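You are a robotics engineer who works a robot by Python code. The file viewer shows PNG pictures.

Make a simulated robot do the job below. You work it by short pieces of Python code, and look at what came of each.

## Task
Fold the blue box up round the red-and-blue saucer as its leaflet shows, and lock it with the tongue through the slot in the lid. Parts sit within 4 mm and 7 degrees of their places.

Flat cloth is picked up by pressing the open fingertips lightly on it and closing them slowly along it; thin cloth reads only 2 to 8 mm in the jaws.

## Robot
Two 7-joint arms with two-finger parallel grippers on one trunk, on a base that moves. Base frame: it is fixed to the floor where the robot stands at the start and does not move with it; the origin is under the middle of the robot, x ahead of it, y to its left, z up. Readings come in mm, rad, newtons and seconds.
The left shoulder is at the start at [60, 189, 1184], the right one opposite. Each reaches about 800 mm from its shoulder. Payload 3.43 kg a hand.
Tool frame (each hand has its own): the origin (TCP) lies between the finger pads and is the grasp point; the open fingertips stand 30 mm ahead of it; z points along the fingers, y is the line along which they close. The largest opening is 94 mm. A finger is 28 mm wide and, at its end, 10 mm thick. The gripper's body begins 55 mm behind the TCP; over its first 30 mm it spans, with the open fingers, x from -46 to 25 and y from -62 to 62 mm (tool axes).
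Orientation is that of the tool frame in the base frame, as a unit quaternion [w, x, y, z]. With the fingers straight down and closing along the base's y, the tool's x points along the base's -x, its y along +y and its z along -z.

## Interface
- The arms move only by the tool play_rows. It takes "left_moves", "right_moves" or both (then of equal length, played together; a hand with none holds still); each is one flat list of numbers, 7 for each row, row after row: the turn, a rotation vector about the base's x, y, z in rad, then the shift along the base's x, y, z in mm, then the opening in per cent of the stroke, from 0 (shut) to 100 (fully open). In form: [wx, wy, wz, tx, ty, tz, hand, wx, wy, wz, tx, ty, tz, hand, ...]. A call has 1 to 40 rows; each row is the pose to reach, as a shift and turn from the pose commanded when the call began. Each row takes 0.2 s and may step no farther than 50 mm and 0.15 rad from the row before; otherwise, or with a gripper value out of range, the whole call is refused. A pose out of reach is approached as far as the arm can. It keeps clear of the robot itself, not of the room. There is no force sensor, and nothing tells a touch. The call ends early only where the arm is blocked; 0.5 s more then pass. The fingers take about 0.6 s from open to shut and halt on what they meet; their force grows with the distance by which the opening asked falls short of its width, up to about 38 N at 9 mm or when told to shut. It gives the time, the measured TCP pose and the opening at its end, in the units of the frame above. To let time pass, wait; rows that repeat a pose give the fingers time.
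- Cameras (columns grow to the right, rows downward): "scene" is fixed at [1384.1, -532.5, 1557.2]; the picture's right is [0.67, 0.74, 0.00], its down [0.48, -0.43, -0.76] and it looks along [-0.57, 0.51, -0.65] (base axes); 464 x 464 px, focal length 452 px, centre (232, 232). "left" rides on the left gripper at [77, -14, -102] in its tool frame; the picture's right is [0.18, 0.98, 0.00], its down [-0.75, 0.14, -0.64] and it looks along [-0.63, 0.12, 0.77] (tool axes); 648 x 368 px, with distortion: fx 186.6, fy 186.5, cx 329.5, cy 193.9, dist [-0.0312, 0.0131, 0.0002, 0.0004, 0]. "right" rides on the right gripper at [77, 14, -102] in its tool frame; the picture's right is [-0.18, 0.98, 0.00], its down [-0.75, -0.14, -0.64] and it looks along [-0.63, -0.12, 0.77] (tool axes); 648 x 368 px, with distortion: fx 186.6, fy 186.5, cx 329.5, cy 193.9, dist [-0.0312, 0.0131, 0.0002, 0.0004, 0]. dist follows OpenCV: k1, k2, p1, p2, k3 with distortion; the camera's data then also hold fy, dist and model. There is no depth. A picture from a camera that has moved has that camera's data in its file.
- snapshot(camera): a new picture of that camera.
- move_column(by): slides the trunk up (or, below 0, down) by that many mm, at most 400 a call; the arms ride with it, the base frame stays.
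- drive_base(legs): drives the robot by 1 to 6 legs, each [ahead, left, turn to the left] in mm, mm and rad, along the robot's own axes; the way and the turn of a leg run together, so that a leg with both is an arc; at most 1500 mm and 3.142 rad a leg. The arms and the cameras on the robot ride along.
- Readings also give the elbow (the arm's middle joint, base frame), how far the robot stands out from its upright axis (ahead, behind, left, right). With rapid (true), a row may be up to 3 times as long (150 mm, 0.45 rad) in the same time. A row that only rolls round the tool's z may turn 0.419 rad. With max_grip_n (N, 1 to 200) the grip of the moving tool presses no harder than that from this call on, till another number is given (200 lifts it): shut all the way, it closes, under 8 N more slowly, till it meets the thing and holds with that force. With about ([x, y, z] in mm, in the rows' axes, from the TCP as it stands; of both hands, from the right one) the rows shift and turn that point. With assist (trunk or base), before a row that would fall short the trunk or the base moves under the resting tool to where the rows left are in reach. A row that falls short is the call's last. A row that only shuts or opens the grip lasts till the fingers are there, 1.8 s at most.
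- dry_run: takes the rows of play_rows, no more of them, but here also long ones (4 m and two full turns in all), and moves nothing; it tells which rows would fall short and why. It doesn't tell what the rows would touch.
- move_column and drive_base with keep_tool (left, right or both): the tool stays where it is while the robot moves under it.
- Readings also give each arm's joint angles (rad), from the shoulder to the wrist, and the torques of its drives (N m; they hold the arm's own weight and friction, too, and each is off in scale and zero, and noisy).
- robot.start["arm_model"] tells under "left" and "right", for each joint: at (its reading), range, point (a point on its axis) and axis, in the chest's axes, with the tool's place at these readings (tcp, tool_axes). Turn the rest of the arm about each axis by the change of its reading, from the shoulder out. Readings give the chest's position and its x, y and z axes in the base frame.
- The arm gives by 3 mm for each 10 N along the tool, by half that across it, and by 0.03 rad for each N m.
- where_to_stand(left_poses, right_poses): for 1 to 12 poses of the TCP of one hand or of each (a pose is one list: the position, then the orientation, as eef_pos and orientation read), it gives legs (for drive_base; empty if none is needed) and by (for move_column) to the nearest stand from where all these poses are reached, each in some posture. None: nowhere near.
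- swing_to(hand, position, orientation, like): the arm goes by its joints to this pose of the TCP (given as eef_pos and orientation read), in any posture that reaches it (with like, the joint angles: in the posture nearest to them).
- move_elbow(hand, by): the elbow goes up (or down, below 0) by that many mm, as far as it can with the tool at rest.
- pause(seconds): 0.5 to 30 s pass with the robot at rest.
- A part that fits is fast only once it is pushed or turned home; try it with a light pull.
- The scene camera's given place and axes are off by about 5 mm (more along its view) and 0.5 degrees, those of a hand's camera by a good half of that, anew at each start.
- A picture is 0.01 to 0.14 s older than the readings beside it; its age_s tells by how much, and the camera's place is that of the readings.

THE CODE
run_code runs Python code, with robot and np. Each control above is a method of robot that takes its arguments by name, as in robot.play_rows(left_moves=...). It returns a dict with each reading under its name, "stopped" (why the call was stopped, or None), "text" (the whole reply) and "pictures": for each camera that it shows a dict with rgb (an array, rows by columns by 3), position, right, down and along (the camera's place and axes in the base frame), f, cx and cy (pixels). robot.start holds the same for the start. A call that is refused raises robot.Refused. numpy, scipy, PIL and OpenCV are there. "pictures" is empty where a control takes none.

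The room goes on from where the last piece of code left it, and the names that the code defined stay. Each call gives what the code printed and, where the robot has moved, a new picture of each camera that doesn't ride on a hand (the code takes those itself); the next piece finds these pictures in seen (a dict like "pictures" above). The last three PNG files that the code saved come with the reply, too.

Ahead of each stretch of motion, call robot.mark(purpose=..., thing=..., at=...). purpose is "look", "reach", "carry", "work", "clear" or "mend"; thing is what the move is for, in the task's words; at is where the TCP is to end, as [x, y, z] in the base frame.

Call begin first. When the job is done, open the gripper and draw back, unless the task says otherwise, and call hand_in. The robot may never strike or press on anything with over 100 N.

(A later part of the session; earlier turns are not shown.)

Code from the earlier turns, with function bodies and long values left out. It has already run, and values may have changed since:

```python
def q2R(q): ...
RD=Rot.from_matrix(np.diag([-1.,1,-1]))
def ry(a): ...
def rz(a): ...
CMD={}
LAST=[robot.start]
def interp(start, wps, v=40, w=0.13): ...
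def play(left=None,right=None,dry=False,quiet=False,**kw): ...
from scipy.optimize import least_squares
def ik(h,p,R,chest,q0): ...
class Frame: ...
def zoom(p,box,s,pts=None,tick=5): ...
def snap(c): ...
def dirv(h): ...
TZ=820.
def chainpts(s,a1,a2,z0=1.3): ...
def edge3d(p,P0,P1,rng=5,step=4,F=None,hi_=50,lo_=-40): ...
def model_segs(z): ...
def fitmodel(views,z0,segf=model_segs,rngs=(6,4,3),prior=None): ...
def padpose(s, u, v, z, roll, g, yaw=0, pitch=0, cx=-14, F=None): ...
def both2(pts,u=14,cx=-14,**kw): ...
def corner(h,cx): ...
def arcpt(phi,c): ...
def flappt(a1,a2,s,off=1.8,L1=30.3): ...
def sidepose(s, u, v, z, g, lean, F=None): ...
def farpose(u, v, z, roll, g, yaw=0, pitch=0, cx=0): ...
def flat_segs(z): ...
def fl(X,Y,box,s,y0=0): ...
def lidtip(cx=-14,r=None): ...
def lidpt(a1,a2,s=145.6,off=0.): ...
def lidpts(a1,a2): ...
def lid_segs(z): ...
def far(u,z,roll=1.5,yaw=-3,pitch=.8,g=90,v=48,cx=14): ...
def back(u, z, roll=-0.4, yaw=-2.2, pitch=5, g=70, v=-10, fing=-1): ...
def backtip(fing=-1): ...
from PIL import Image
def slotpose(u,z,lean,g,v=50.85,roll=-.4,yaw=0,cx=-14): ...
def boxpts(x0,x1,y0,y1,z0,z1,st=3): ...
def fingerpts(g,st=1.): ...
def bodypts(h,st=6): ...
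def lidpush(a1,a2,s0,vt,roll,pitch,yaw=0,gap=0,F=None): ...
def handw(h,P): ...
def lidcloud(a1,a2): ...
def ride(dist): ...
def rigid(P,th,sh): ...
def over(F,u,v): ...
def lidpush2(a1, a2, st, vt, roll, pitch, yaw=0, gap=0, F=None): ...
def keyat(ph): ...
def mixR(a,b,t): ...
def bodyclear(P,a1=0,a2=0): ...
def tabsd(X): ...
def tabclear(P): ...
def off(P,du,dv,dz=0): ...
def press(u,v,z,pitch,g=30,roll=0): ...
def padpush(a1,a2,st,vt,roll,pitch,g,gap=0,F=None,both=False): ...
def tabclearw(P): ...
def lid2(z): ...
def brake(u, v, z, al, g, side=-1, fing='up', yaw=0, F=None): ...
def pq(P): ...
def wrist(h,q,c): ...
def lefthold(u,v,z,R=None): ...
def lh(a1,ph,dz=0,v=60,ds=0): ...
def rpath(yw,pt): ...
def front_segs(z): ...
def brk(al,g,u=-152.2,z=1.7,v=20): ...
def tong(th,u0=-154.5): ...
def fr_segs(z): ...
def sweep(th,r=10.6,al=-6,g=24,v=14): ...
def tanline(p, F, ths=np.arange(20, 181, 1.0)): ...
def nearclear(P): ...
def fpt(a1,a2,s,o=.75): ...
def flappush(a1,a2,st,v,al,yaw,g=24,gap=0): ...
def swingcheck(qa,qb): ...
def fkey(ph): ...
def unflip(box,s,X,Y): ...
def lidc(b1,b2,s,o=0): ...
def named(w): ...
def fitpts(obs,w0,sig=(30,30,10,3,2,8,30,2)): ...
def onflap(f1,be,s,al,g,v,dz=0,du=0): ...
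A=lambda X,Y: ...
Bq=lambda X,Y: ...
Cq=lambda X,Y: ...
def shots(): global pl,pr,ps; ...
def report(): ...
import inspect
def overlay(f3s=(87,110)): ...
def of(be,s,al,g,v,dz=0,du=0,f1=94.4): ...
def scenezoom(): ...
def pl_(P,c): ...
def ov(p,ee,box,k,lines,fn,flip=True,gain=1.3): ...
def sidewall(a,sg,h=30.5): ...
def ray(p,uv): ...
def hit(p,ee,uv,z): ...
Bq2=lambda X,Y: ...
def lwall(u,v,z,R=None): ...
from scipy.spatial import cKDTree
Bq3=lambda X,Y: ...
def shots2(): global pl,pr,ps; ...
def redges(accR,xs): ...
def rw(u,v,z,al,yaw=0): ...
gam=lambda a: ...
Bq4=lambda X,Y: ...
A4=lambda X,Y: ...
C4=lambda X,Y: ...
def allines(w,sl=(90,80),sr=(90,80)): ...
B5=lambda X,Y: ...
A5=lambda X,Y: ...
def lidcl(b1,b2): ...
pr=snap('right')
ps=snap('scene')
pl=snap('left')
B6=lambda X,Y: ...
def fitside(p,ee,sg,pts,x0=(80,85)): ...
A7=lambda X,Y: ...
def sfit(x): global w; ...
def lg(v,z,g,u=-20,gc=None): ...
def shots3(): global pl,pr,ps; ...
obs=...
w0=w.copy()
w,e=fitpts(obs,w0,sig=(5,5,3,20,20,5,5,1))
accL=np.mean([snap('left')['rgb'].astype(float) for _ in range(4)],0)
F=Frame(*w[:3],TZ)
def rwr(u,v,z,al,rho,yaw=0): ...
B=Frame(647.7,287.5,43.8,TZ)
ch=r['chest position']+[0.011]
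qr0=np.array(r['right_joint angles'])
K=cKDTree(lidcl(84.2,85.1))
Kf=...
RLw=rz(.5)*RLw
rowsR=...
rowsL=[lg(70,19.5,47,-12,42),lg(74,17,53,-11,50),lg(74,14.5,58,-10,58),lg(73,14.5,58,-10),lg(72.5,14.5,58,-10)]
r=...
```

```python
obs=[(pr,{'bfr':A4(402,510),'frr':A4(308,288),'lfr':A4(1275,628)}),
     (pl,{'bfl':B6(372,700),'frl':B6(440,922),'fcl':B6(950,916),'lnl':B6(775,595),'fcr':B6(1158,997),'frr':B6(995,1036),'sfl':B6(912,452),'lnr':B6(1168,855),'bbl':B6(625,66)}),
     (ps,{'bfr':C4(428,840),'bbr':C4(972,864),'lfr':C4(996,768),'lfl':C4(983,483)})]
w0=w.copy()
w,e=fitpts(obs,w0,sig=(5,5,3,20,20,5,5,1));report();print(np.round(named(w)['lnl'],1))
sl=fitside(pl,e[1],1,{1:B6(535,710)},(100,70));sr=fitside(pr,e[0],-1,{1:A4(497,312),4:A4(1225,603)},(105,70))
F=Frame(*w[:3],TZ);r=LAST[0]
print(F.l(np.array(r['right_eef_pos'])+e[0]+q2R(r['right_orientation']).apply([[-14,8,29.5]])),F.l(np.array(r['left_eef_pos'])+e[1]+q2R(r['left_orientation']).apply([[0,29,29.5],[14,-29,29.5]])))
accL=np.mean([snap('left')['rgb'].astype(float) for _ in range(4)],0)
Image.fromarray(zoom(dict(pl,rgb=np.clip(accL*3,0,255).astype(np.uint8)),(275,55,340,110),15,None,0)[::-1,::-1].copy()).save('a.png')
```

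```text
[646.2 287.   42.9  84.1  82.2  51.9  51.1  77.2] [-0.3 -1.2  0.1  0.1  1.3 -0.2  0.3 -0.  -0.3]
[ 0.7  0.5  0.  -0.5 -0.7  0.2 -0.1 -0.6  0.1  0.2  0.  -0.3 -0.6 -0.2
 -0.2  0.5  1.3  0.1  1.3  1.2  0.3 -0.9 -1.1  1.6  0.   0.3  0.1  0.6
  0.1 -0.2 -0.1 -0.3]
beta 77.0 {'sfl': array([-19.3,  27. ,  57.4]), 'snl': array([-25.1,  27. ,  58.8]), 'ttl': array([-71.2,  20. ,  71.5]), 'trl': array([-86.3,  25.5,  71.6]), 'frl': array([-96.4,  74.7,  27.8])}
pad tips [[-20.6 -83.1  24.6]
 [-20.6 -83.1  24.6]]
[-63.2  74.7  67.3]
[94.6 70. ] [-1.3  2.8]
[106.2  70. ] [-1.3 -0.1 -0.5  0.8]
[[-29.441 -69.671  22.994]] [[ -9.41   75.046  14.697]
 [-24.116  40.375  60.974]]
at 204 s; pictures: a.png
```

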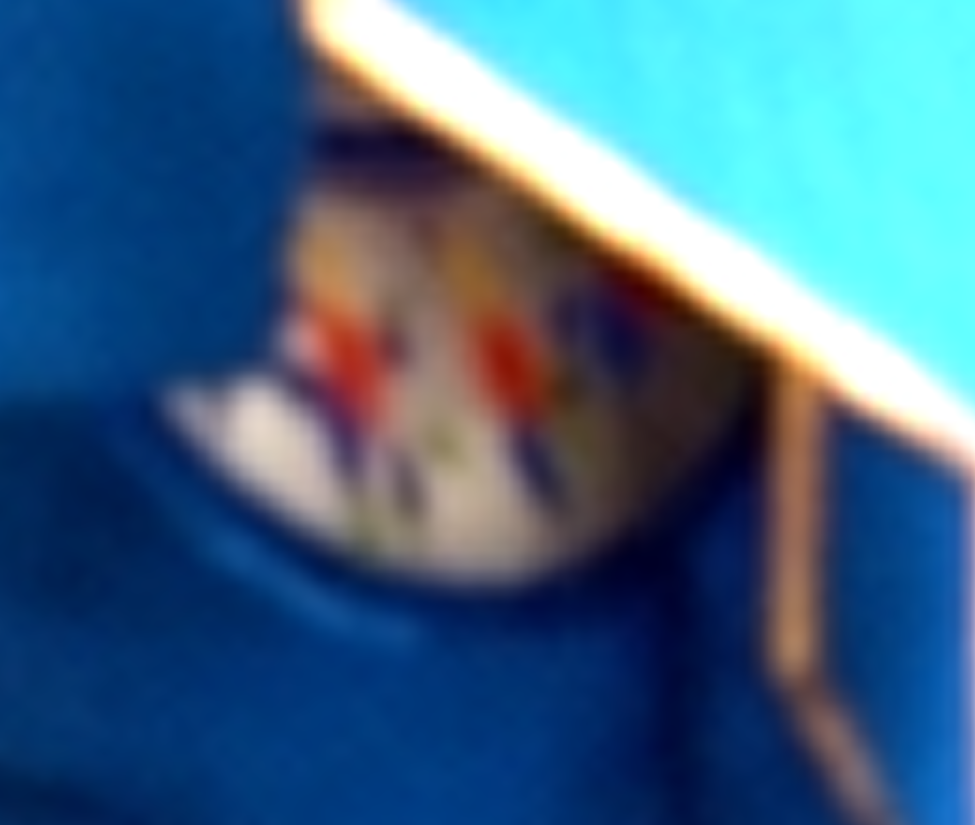

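```python
A8=lambda X,Y:unflip((275,55,340,110),15,X,Y)
v3=[A8(*p) for p in [(165,400),(250,500),(360,570),(480,592),(600,550),(700,460),(755,380)]]
for z_ in (19,20.3):
    P_=hit(pl,e[1],v3,z_)[:,:2];s=least_squares(lambda x:np.linalg.norm(P_-x,axis=1)-64,[0,0]);print(z_,s.x.round(1),s.fun.round(1))
B=Frame(646.2,287,42.9,TZ);RLw=rz(-.9)*RLw
rowsR=[rwr(-24,-73,27,35,14),rwr(-26,-80,27,34,10),rwr(-28,-86,28,33,6),rwr(-30,-89,30,32,2)]
spec=[(75.5,14.8,57,-10,58),(77,15,52,-11,54),(77.5,15.3,45,-13,48),(77.8,15.5,38,-15,41),(77.8,15.7,31,-17,34),(77.8,16,25,-18,27),(77.8,16,21,-19,20),(77.8,15.3,20,-19.5,20)]
rowsL=[lg(*s_) for s_ in spec]
r=play(rowsL,rowsR,dry=True)
if 'every row' in r['text']:
    robot.mark(purpose='mend',thing='lid',at=list(rowsL[-1][0]))
    r=play(rowsL,rowsR)
    shots3()
```

```text
19 [1.  0.7] [-0.4  0.2  0.3  0.1 -0.3 -0.2  0.2]
20.3 [0.6 2.8] [-0.4  0.2  0.3  0.2 -0.2 -0.2  0.1]
every row is in reach
left pos [566.2 344.6 862.8] err [0.2 1.3 2.1] rot err [-0.4 -0.2  0.2] w 20.8 q [ 0.51  0.97  0.53  1.39 -1.5  -0.91  1.84]
right pos [682.7 180.  873.5] err [-1.1  0.1 -1.1] rot err [-0.1  0.2  0.2] w 0.0 q [-0.39  1.2   0.38  0.66  0.54  0.43 -2.38]
t 206.1 stopped None
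at 206 s; pictures: scene, b.png, a.png, c.png
```

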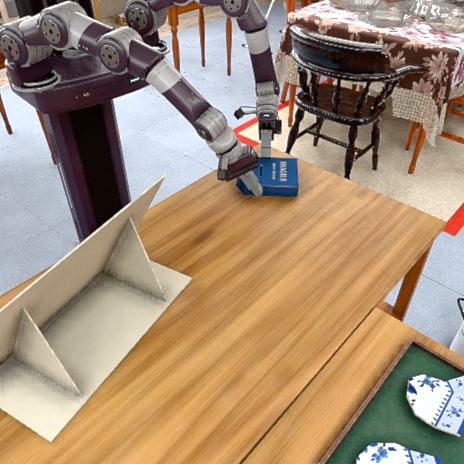

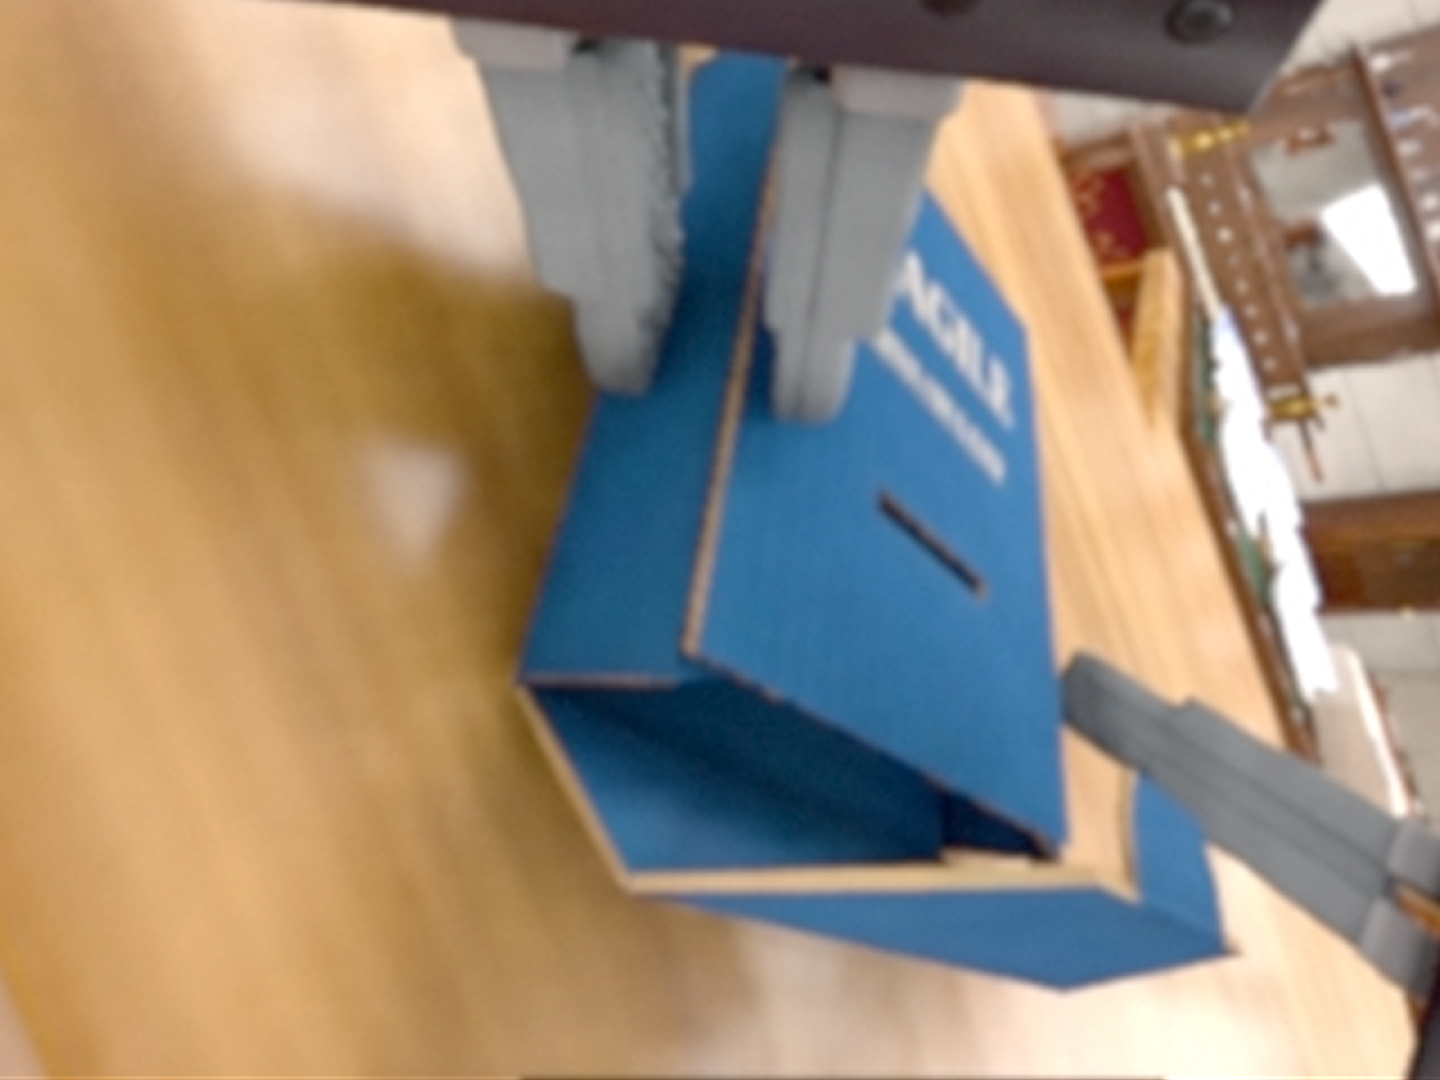

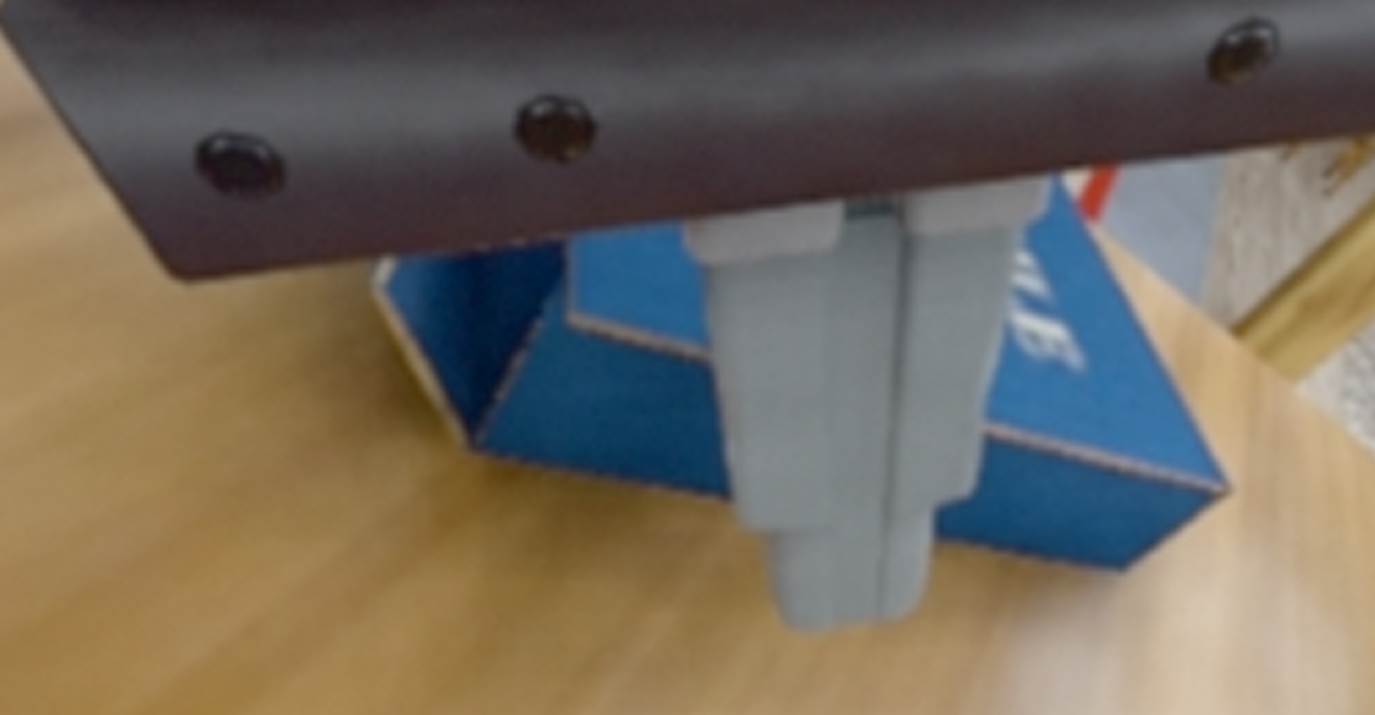

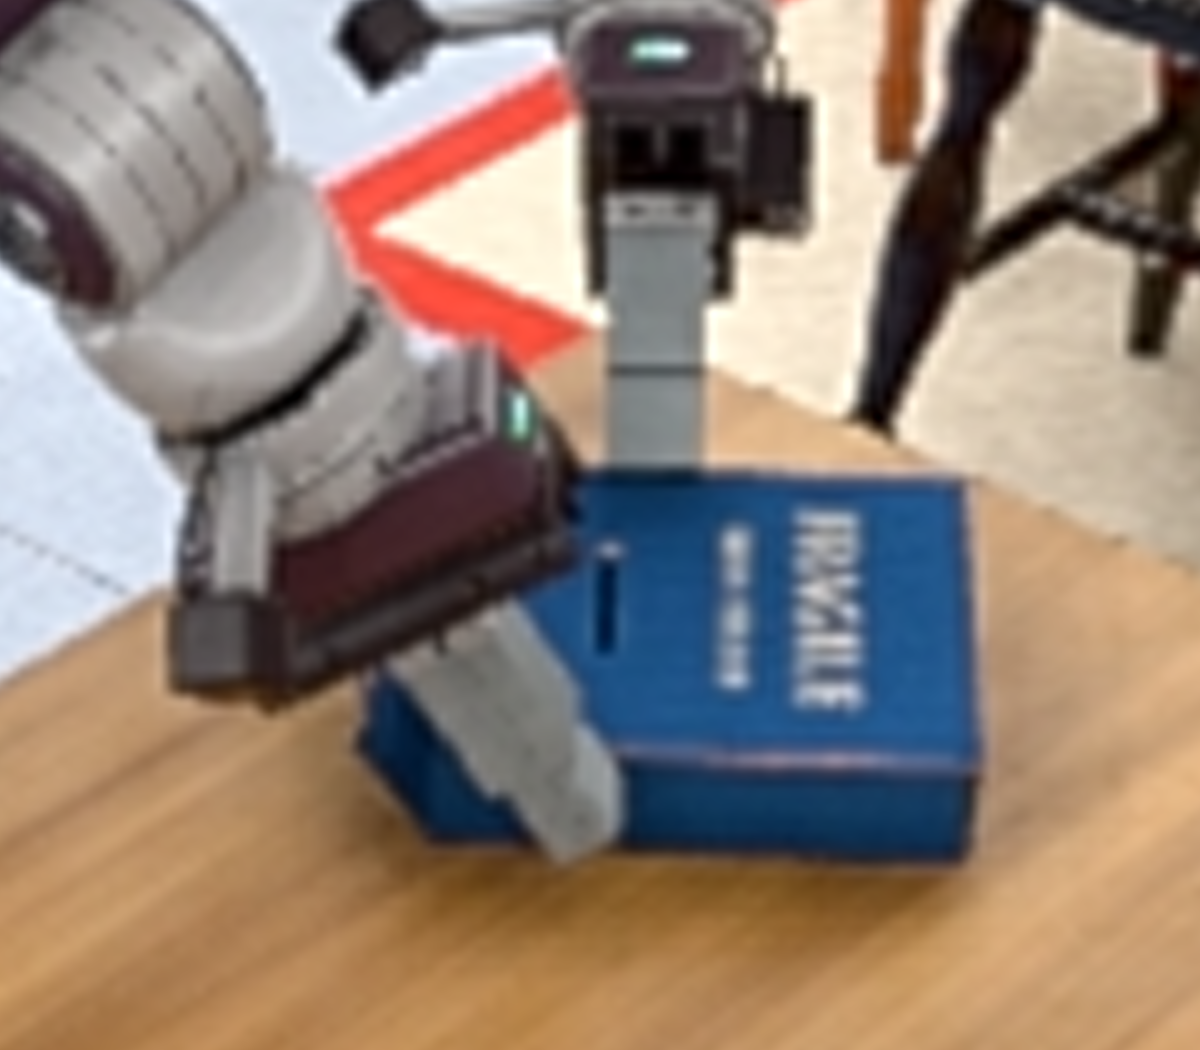

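```python
obs=[(pr,{'bfr':A4(470,450),'frr':A4(372,285),'lfr':A4(1232,488),'lnr':A4(570,320),'bbr':A4(1125,572)}),
     (pl,{'bfl':B6(518,683),'frl':B6(627,886),'fcl':B6(1092,876),'lnl':B6(690,654),'fcr':B6(1242,952),'frr':B6(1065,992),'sfl':B6(884,489),'snr':B6(980,594),'lnr':B6(1064,846),'lfr':B6(1026,326)}),
     (ps,{'bfr':C4(425,840),'bbr':C4(968,862),'lfr':C4(980,766),'lfl':C4(965,481)})]
w0=w.copy();w0[3:5]=[90,90]
w,e=fitpts(obs,w0,sig=(5,5,3,20,20,5,5,1));report();print(np.round(named(w)['lnl'],1))
accL=np.mean([snap('left')['rgb'].astype(float) for _ in range(4)],0);accR=np.mean([snap('right')['rgb'].astype(float) for _ in range(4)],0)
L_=lambda a:[(chainpts(1,a,180-a),'red')]
ov(dict(pl,rgb=accL),e[1],(315,70,395,125),16,[(chainpts(1,90,90)[:3],'red'),(chainpts(1,97,83)[:3],'white'),(chainpts(1,83,97)[:3],'yellow')],'b.png',gain=1.8)
ov(dict(pr,rgb=accR),e[0],(360,165,420,225),16,[(chainpts(-1,90,90)[:3],'red'),(chainpts(-1,97,83)[:3],'white'),(chainpts(-1,83,97)[:3],'yellow')],'a.png',gain=1.8)
ov(dict(pr,rgb=accR),e[0],(245,145,305,195),16,[(chainpts(-1,90,90)[3:],'red'),(chainpts(-1,97,83)[3:],'white'),(chainpts(-1,83,97)[3:],'yellow')],'c.png',gain=1.8)
F=Frame(*w[:3],TZ);r=LAST[0]
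print(F.l(np.array(r['left_eef_pos'])+e[1]+q2R(r['left_orientation']).apply([[0,10.4,29.5],[14,-10.4,29.5],[-14,-10.4,29.5]])))
```

```text
[644.4 286.6  43.3  90.   90.7  51.5  51.1  77.2] [-0.4 -0.3  0.   0.5  0.4  0.   0.  -0.1 -0. ]
[ 0.5  0.4 -0.2 -0.9 -0.1  0.8  0.3 -0.1 -0.5  0.2 -0.1 -0.4  0.2 -0.
 -0.7 -0.3 -0.1  0.8  0.4  0.5  1.1  0.2  1.4  1.2 -0.9 -2.7 -0.1 -0.1
 -0.8 -0.9 -0.1  0.3  0.2  0.6  0.  -0.4 -0.2 -0.5]
beta 77.4 {'sfl': array([-25.6,  27. ,  32.6]), 'snl': array([-31.6,  27. ,  32.5]), 'ttl': array([-71.7,  20. ,  71.5]), 'trl': array([-86.8,  25.5,  71.5]), 'frl': array([-96.5,  74.7,  27.7])}
pad tips [[ -30.1 -102.8   28.5]
 [ -30.1 -102.8   28.5]]
[-70.6  74.7  31.3]
[[-15.718  77.828  17.239]
 [-30.248  65.732  33.708]
 [ -2.263  65.747  34.607]]
at 206 s; pictures: b.png, a.png, c.png
```

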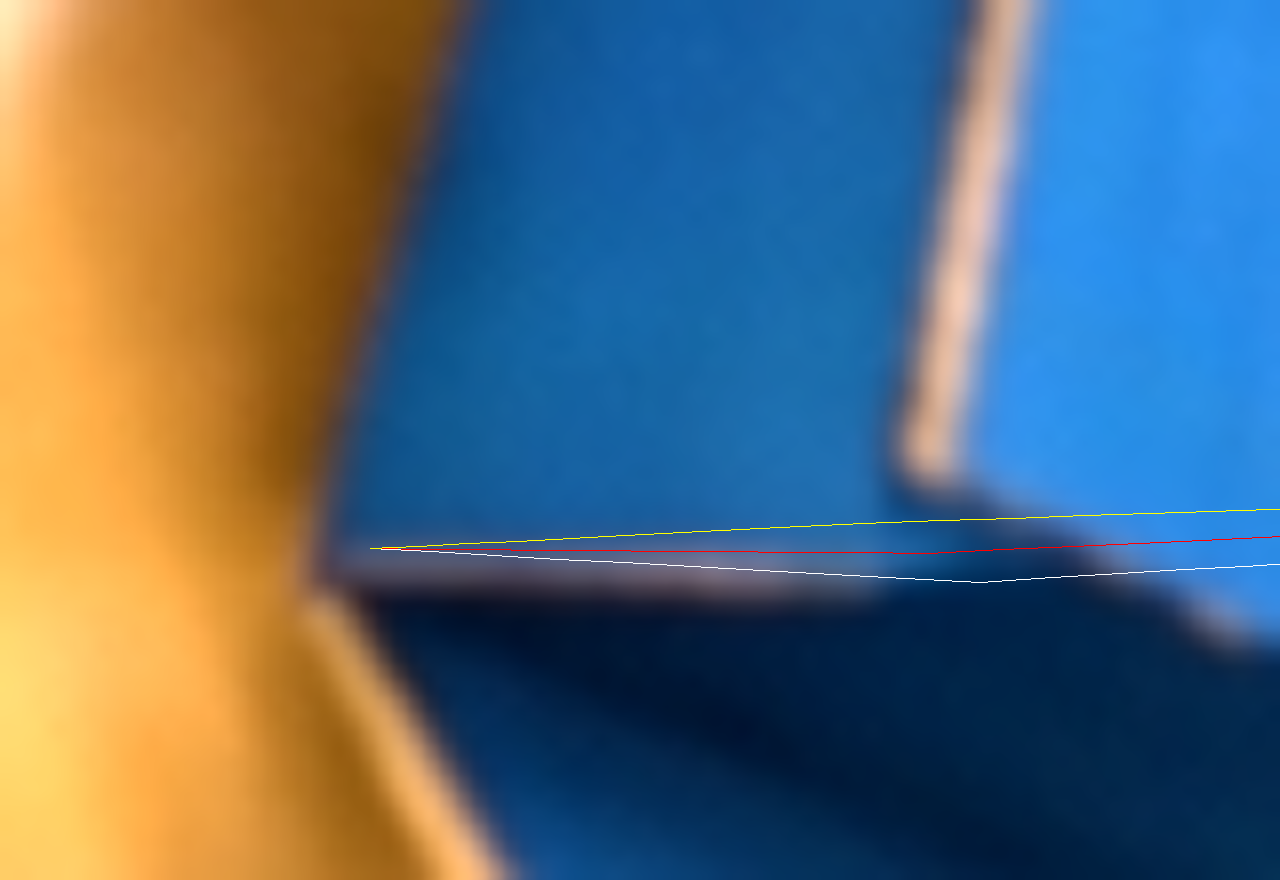

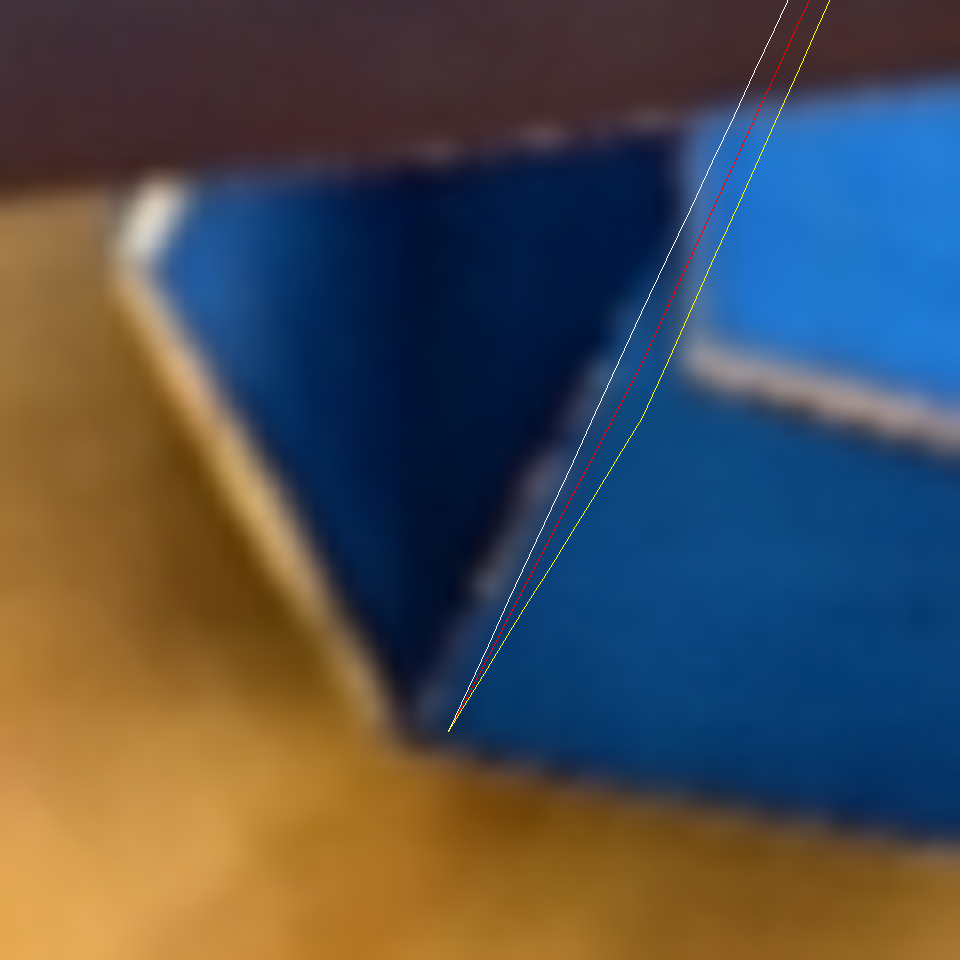

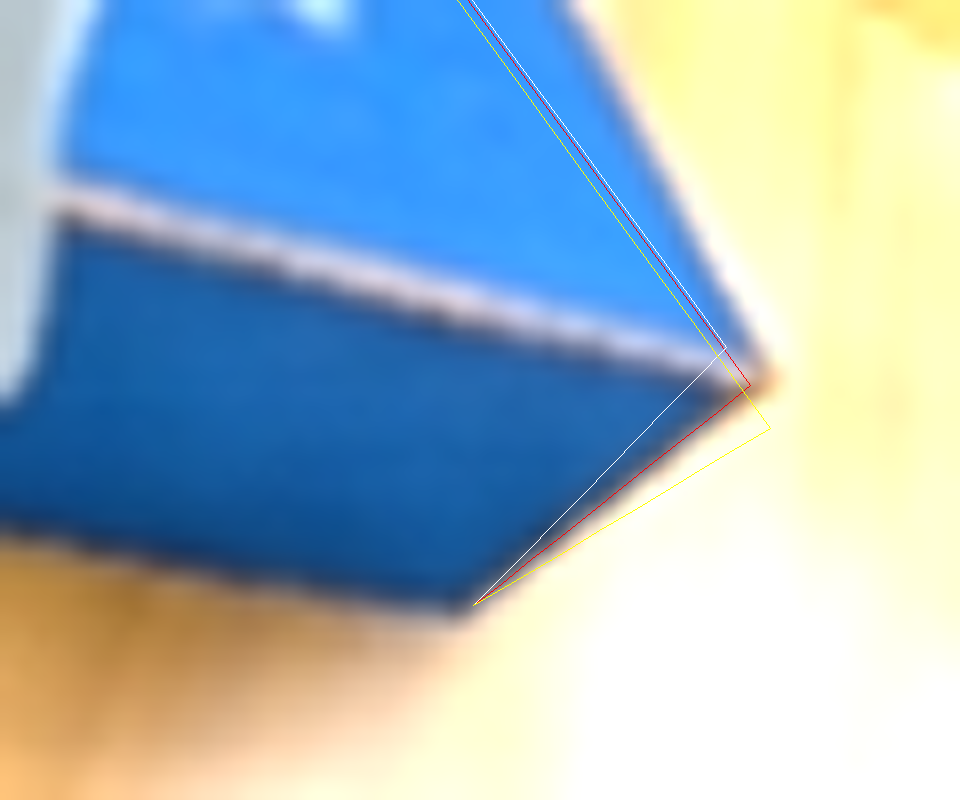

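```python
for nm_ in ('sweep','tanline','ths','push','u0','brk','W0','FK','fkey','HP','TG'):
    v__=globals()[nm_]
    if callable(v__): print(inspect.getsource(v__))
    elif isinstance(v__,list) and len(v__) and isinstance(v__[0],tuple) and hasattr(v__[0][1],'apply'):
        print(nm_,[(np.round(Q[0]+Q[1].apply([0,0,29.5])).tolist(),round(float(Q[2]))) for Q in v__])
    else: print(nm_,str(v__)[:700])
import linecache
src=[(k_,''.join(v__[2])) for k_,v__ in linecache.cache.items() if len(v__)==4 and 'robot.mark' in ''.join(v__[2])]
print(len(src),[k_ for k_,_ in src][:3])
for k_,t_ in src:
    if 'tong(' in t_ or 'sweep' in t_: print('-----',k_);print(t_[:1800])
```

```text
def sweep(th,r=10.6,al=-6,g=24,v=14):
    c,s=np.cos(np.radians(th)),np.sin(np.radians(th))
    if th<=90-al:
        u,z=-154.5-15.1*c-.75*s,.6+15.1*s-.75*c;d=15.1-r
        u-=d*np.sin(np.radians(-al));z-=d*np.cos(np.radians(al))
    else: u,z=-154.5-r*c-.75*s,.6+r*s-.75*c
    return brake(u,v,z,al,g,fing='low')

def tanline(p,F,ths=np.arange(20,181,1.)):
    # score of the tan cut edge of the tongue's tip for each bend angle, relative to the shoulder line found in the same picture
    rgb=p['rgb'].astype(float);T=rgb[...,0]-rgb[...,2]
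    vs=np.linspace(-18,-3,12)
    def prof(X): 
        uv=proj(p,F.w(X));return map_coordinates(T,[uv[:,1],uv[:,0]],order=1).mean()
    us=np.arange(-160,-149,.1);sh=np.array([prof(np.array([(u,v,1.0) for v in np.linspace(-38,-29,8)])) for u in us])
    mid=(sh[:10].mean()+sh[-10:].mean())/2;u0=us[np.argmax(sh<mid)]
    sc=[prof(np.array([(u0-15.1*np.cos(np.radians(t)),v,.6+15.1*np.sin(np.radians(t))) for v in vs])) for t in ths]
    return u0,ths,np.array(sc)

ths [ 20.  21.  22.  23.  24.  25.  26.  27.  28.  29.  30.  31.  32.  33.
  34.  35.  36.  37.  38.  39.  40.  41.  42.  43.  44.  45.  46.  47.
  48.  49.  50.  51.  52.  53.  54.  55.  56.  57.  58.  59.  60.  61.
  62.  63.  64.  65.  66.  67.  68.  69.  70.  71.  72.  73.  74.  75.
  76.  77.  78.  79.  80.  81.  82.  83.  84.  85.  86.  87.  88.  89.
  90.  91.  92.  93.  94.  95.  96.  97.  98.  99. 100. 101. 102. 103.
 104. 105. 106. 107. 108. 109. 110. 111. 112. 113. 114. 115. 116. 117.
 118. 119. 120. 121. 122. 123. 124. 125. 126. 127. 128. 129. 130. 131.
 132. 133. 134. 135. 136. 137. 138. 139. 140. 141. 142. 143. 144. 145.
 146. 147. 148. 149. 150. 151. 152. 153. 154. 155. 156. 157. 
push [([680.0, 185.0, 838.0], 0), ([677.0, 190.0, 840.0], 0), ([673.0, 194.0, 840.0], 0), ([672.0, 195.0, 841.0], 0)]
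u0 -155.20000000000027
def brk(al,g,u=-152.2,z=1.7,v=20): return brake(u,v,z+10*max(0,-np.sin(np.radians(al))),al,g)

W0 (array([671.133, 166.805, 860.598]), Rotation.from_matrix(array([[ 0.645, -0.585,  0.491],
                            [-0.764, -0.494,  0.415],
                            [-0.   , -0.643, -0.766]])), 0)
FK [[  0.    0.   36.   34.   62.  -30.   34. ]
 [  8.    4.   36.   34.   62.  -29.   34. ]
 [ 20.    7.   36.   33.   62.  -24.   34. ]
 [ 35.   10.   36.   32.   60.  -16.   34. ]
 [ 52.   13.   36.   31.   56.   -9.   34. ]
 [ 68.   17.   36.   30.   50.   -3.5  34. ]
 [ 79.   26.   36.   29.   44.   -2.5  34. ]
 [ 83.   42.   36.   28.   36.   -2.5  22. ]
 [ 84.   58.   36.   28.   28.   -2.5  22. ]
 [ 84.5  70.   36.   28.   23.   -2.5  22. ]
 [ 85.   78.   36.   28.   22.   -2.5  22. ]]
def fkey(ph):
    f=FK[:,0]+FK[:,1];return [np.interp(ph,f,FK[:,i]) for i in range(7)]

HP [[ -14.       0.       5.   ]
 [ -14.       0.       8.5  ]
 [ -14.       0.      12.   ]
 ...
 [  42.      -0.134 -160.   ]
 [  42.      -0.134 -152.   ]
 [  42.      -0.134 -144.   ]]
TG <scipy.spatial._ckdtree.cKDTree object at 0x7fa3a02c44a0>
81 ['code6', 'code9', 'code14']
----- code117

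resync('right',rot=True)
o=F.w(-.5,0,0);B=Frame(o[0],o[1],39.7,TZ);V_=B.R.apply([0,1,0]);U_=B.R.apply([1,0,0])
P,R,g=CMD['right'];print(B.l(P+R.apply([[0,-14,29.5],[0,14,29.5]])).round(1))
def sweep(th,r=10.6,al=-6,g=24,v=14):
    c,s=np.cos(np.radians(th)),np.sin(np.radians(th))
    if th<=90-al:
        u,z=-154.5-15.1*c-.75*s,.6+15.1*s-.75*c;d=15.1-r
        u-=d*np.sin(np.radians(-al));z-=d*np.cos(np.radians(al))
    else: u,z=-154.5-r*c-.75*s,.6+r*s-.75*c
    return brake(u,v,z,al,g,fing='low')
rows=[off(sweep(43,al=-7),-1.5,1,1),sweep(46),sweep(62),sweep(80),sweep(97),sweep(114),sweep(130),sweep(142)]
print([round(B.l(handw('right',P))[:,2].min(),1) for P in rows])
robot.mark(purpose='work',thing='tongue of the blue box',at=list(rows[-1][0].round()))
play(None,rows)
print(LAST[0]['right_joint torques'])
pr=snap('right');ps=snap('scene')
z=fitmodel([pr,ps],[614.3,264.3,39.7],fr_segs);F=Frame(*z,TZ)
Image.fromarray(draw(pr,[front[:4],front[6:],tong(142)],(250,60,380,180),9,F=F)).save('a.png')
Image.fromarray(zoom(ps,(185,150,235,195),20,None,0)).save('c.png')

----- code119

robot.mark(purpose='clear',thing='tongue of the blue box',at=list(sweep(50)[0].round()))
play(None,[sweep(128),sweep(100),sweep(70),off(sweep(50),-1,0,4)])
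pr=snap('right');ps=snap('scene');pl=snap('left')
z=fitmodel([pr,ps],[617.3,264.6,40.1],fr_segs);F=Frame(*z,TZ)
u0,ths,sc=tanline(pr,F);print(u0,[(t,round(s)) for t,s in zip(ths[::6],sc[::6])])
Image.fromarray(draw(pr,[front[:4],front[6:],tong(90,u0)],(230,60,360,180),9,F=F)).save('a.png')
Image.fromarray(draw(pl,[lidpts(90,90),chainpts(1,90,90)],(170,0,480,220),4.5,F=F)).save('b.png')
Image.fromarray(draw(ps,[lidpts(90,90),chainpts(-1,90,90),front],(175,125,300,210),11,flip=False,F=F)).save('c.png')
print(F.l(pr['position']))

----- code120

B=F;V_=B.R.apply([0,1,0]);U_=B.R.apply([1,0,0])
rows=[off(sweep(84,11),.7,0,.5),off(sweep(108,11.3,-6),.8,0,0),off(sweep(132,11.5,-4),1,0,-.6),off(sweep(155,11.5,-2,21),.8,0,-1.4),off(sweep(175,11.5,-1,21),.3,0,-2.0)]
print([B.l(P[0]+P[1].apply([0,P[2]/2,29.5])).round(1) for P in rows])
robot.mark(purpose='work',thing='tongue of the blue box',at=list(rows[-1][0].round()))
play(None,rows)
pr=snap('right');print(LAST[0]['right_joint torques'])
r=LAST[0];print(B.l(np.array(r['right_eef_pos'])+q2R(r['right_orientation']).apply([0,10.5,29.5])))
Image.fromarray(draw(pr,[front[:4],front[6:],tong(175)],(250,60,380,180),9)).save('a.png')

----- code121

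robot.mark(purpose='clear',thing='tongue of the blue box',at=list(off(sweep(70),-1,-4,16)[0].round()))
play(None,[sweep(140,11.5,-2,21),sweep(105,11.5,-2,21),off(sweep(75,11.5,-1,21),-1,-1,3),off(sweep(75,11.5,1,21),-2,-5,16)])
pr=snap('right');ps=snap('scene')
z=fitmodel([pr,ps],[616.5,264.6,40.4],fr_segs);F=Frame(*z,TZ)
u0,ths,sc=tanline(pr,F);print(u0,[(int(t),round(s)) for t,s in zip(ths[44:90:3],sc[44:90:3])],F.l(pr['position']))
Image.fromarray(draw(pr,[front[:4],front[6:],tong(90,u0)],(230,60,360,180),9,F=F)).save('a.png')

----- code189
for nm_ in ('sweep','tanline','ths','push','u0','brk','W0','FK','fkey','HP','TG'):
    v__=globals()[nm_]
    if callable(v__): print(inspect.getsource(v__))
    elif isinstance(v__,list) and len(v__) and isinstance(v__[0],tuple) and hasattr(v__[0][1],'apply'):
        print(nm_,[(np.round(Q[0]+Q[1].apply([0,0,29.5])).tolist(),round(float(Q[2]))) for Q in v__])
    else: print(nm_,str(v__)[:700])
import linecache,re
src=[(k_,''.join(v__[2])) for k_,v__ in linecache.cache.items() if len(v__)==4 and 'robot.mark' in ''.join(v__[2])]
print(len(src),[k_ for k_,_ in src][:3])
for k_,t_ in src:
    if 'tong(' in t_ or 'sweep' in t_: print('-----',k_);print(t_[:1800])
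at 206 s; pictures: none, as the robot has not moved
```

```python
B=Frame(644.4,286.6,43.3,TZ);YW=-3.5;VR=12
def pinch(al,be,d,o,g,gc=None):
    f1=51.5-(be-77.4)/2;E=np.array(fpt(f1,180-be-f1,44.9,0));a=np.radians(al);c=np.array([np.cos(a),np.sin(a)]);ax=np.array([np.sin(a),-np.cos(a)])
    T_=E+d*ax-o*c;return brake(T_[0],VR,T_[1],al,g,fing='low',yaw=0)[:2]+(g if gc is None else gc,)
def frontcl(f1,f2,f3):
    P_=[(fpt(f1,f2,s_,0)[0],v_,fpt(f1,f2,s_,0)[1]) for s_ in np.arange(0,45,1.5) for v_ in np.linspace(-1,1,70)*(74.7-s_*34.7/44.9)]
    E=fpt(f1,f2,44.9,0);p_=np.radians(f1+f2+f3);P_+=[(E[0]-s_*np.cos(p_),v_,E[1]+s_*np.sin(p_)) for s_ in np.arange(0,15.2,1.) for v_ in np.linspace(-25,25,30)]
    return np.array(P_)
ob=lambda u,v,z,al,g:brake(u,v,z,al,g,fing='low',yaw=0)
wps=[ob(-50,-104,58,31,10)+(40,),ob(-80,-75,88,30,26)+(45,),ob(-96,-10,90,30,34)+(40,),ob(-96,VR,76,30,34)+(28,),ob(-95,VR,53,30,34)+(14,)]
rowsA=interp(CMD['right'],wps)
rowsB=[pinch(24,79,15,11.5,23.8,28),pinch(17,82,17,8.8,18.8,22),pinch(10,86,19,5.5,12.9,16),pinch(5,90,20,2.5,7.2,10),pinch(3,93,20,1.2,2.4,5.5),pinch(3,93,20,1.2,2.4,1.2),pinch(3,93,20,1.2,2.4,1.2)]
Kf=cKDTree(frontcl(51.5,51.1,78));LTn=cKDTree(handw('left',CMD['left']));Kb=cKDTree(boxpts(-76,76,-76,76,0,34,2))
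q0=np.array(LAST[0]['right_joint angles']);ch=LAST[0]['chest position']+[0.011]
for Q in rowsA+rowsB:
    H=handw('right',Q);q0,er=ik('right',Q[0],Q[1],ch,q0);Hl=B.l(H)
    print(B.l(Q[0]+Q[1].apply([0,Q[2]/2,29.5])).round(1),round(Q[2]),'flap',Kf.query(Hl)[0].min().round(1),'box',Kb.query(Hl)[0].min().round(1),'left',LTn.query(H)[0].min().round(),q0.round(2),round(er,1))
r=play(None,rowsA+rowsB,dry=True)
```

```text
[ -50. -104.   58.] 10 flap 43.0 box 23.5 left 152.0 [-0.4   1.05  0.43  0.8   0.49  0.39 -2.33] 0.0
[-65.  -89.5  73. ] 18 flap 30.9 box 33.9 left 143.0 [-0.42  0.93  0.48  0.9   0.49  0.36 -2.32] 0.0
[-80. -75.  88.] 26 flap 23.6 box 50.6 left 138.0 [-0.45  0.83  0.52  0.99  0.48  0.34 -2.3 ] 0.0
[-88.  -42.5  89. ] 30 flap 16.2 box 54.1 left 113.0 [-0.51  0.77  0.55  1.07  0.47  0.28 -2.24] 0.0
[-96. -10.  90.] 34 flap 20.7 box 58.5 left 94.0 [-0.57  0.73  0.56  1.15  0.44  0.22 -2.17] 0.0
[-96.  12.  76.] 34 flap 10.3 box 46.4 left 70.0 [-0.62  0.75  0.55  1.16  0.42  0.17 -2.11] 0.0
[-95.5  12.   64.5] 34 flap 7.0 box 36.2 left 63.0 [-0.62  0.78  0.57  1.13  0.45  0.16 -2.14] 0.0
[-95.  12.  53.] 34 flap 4.1 box 26.9 left 55.0 [-0.62  0.8   0.59  1.1   0.48  0.15 -2.16] 0.0
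[-94.7  12.   52.2] 28 flap 1.4 box 26.1 left 52.0 [-0.62  0.88  0.48  1.07  0.18  0.31 -1.87] 0.0
[-96.3  12.   52. ] 22 flap 0.5 box 24.4 left 52.0 [-0.63  0.96  0.4   0.98  0.08  0.51 -1.76] 0.0
[-99.   12.   50.8] 16 flap 0.6 box 20.6 left 51.0 [-0.63  1.07  0.31  0.88  0.03  0.72 -1.72] 0.0
[-101.5   12.    49.8] 10 flap 0.2 box 18.4 left 48.0 [-0.64  1.15  0.24  0.8   0.01  0.87 -1.7 ] 0.0
[-104.1   12.    49.2] 6 flap 0.4 box 20.4 left 48.0 [-0.64  1.17  0.22  0.78  0.01  0.92 -1.69] 0.0
[-101.9   12.    49.3] 1 flap 0.7 box 21.7 left 48.0 [-0.64  1.17  0.22  0.78  0.01  0.92 -1.69] 0.0
[-101.9   12.    49.3] 1 flap 0.7 box 21.7 left 48.0 [-0.64  1.17  0.22  0.78  0.01  0.92 -1.69] 0.0
every row is in reach
at 206 s; pictures: scene
```

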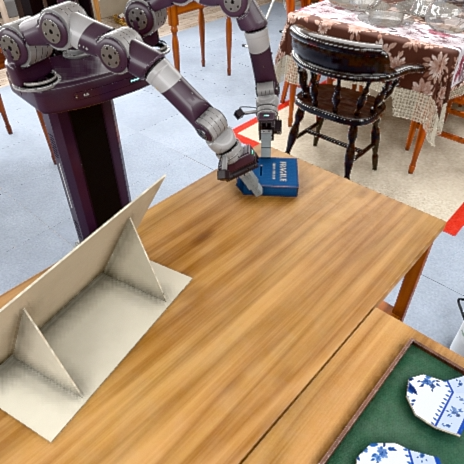

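```python
import inspect
shots3()
for r_ in rowsA+rowsB:
    P=r_;print(B.l(P[0]+P[1].apply([0,0,29.5])).round(1),round(P[2],1))
```

```text
[ -45.7 -104.    60.6] 10.0
[-57.2 -89.5  77.5] 18.0
[-68.7 -75.   94.5] 26.0
[-75.  -42.5  96.5] 30.0
[-81.3 -10.   98.5] 34.0
[-81.3  12.   84.5] 34.0
[-80.8  12.   73. ] 34.0
[-80.3  12.   61.5] 34.0
[-81.9  12.   57.9] 28
[-85.8  12.   55.2] 22
[-91.1  12.   52.2] 16
[-96.5  12.   50.2] 10
[-101.3   12.    49.4] 5.5
[-101.3   12.    49.4] 1.2
[-101.3   12.    49.4] 1.2
at 206 s; pictures: b.png, a.png, c.png
```

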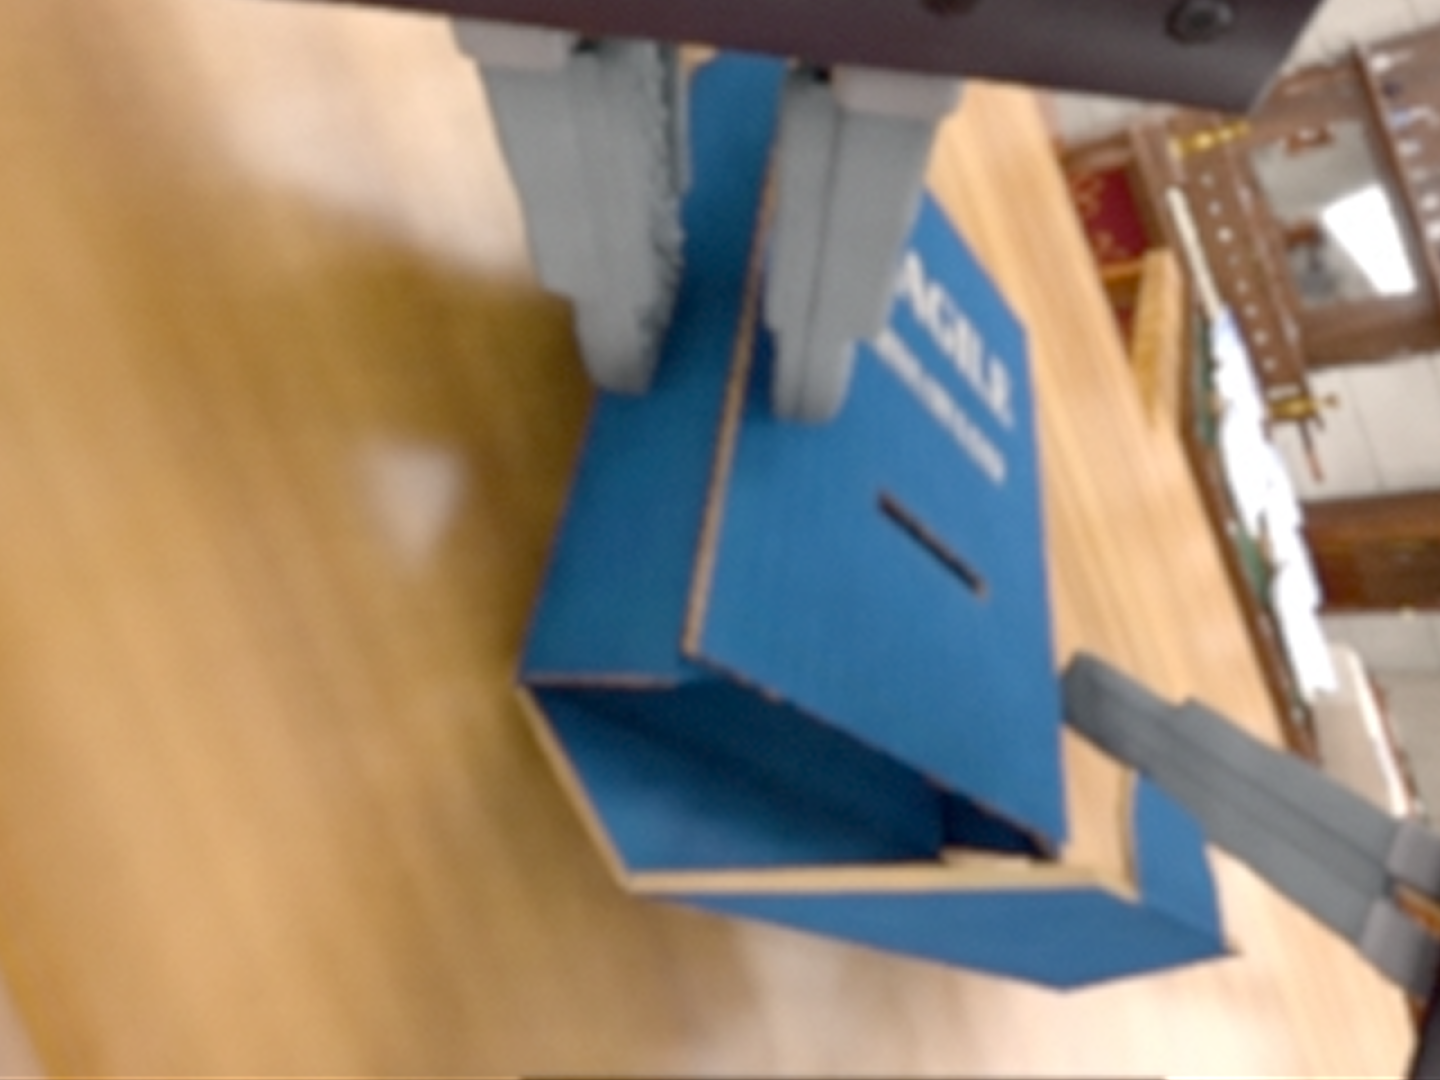

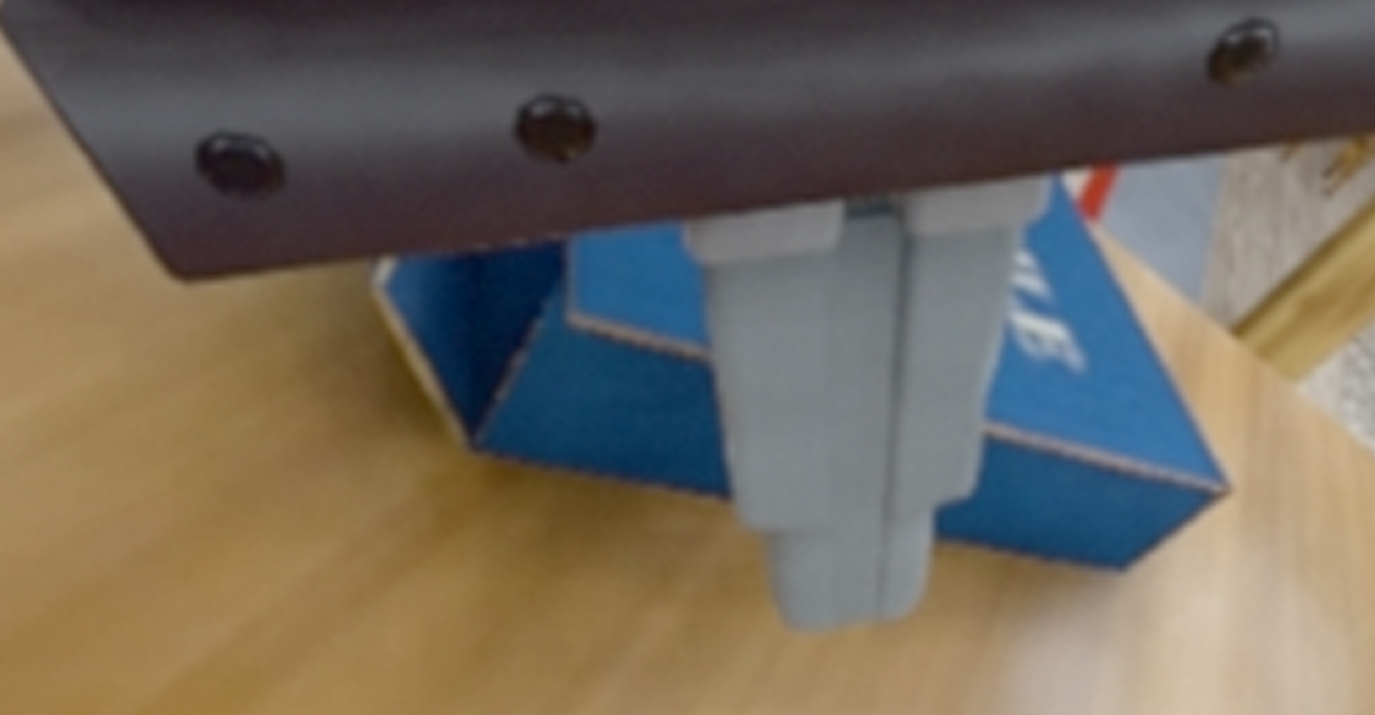

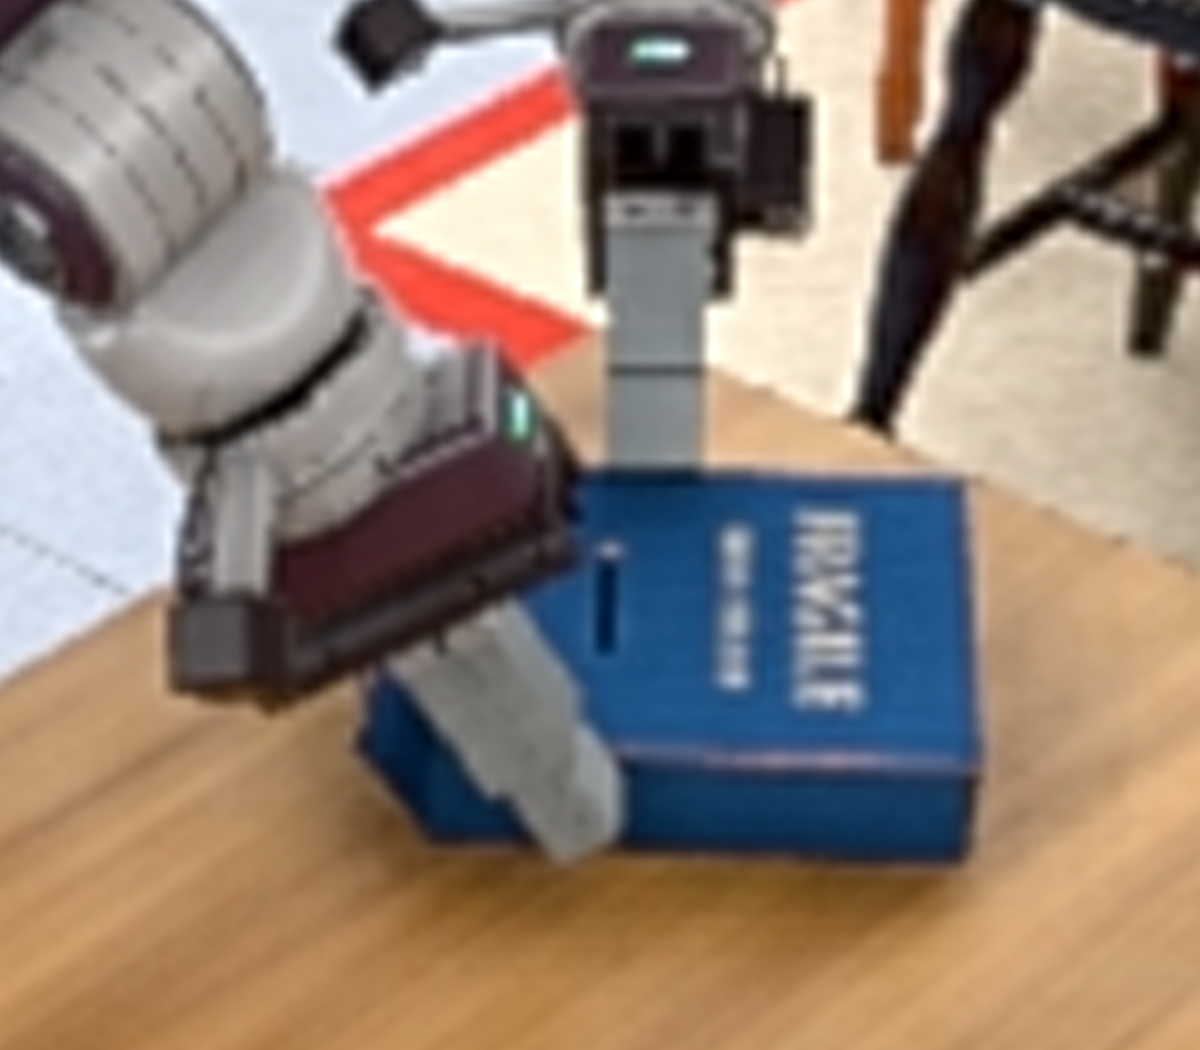

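```python
robot.mark(purpose='mend',thing='tongue',at=[float(x) for x in rowsA[-1][0]])
r=play(right=rowsA)
shots3()
```

```text
right pos [568.1 228.8 904.3] err [ 1.1 -1.4 -2.7] rot err [ 0.1  0.2 -0.2] w 34.2 q [-0.6   0.78  0.63  1.07  0.46  0.16 -2.15]
t 208.3 stopped None
at 208 s; pictures: scene, b.png, a.png, c.png
```

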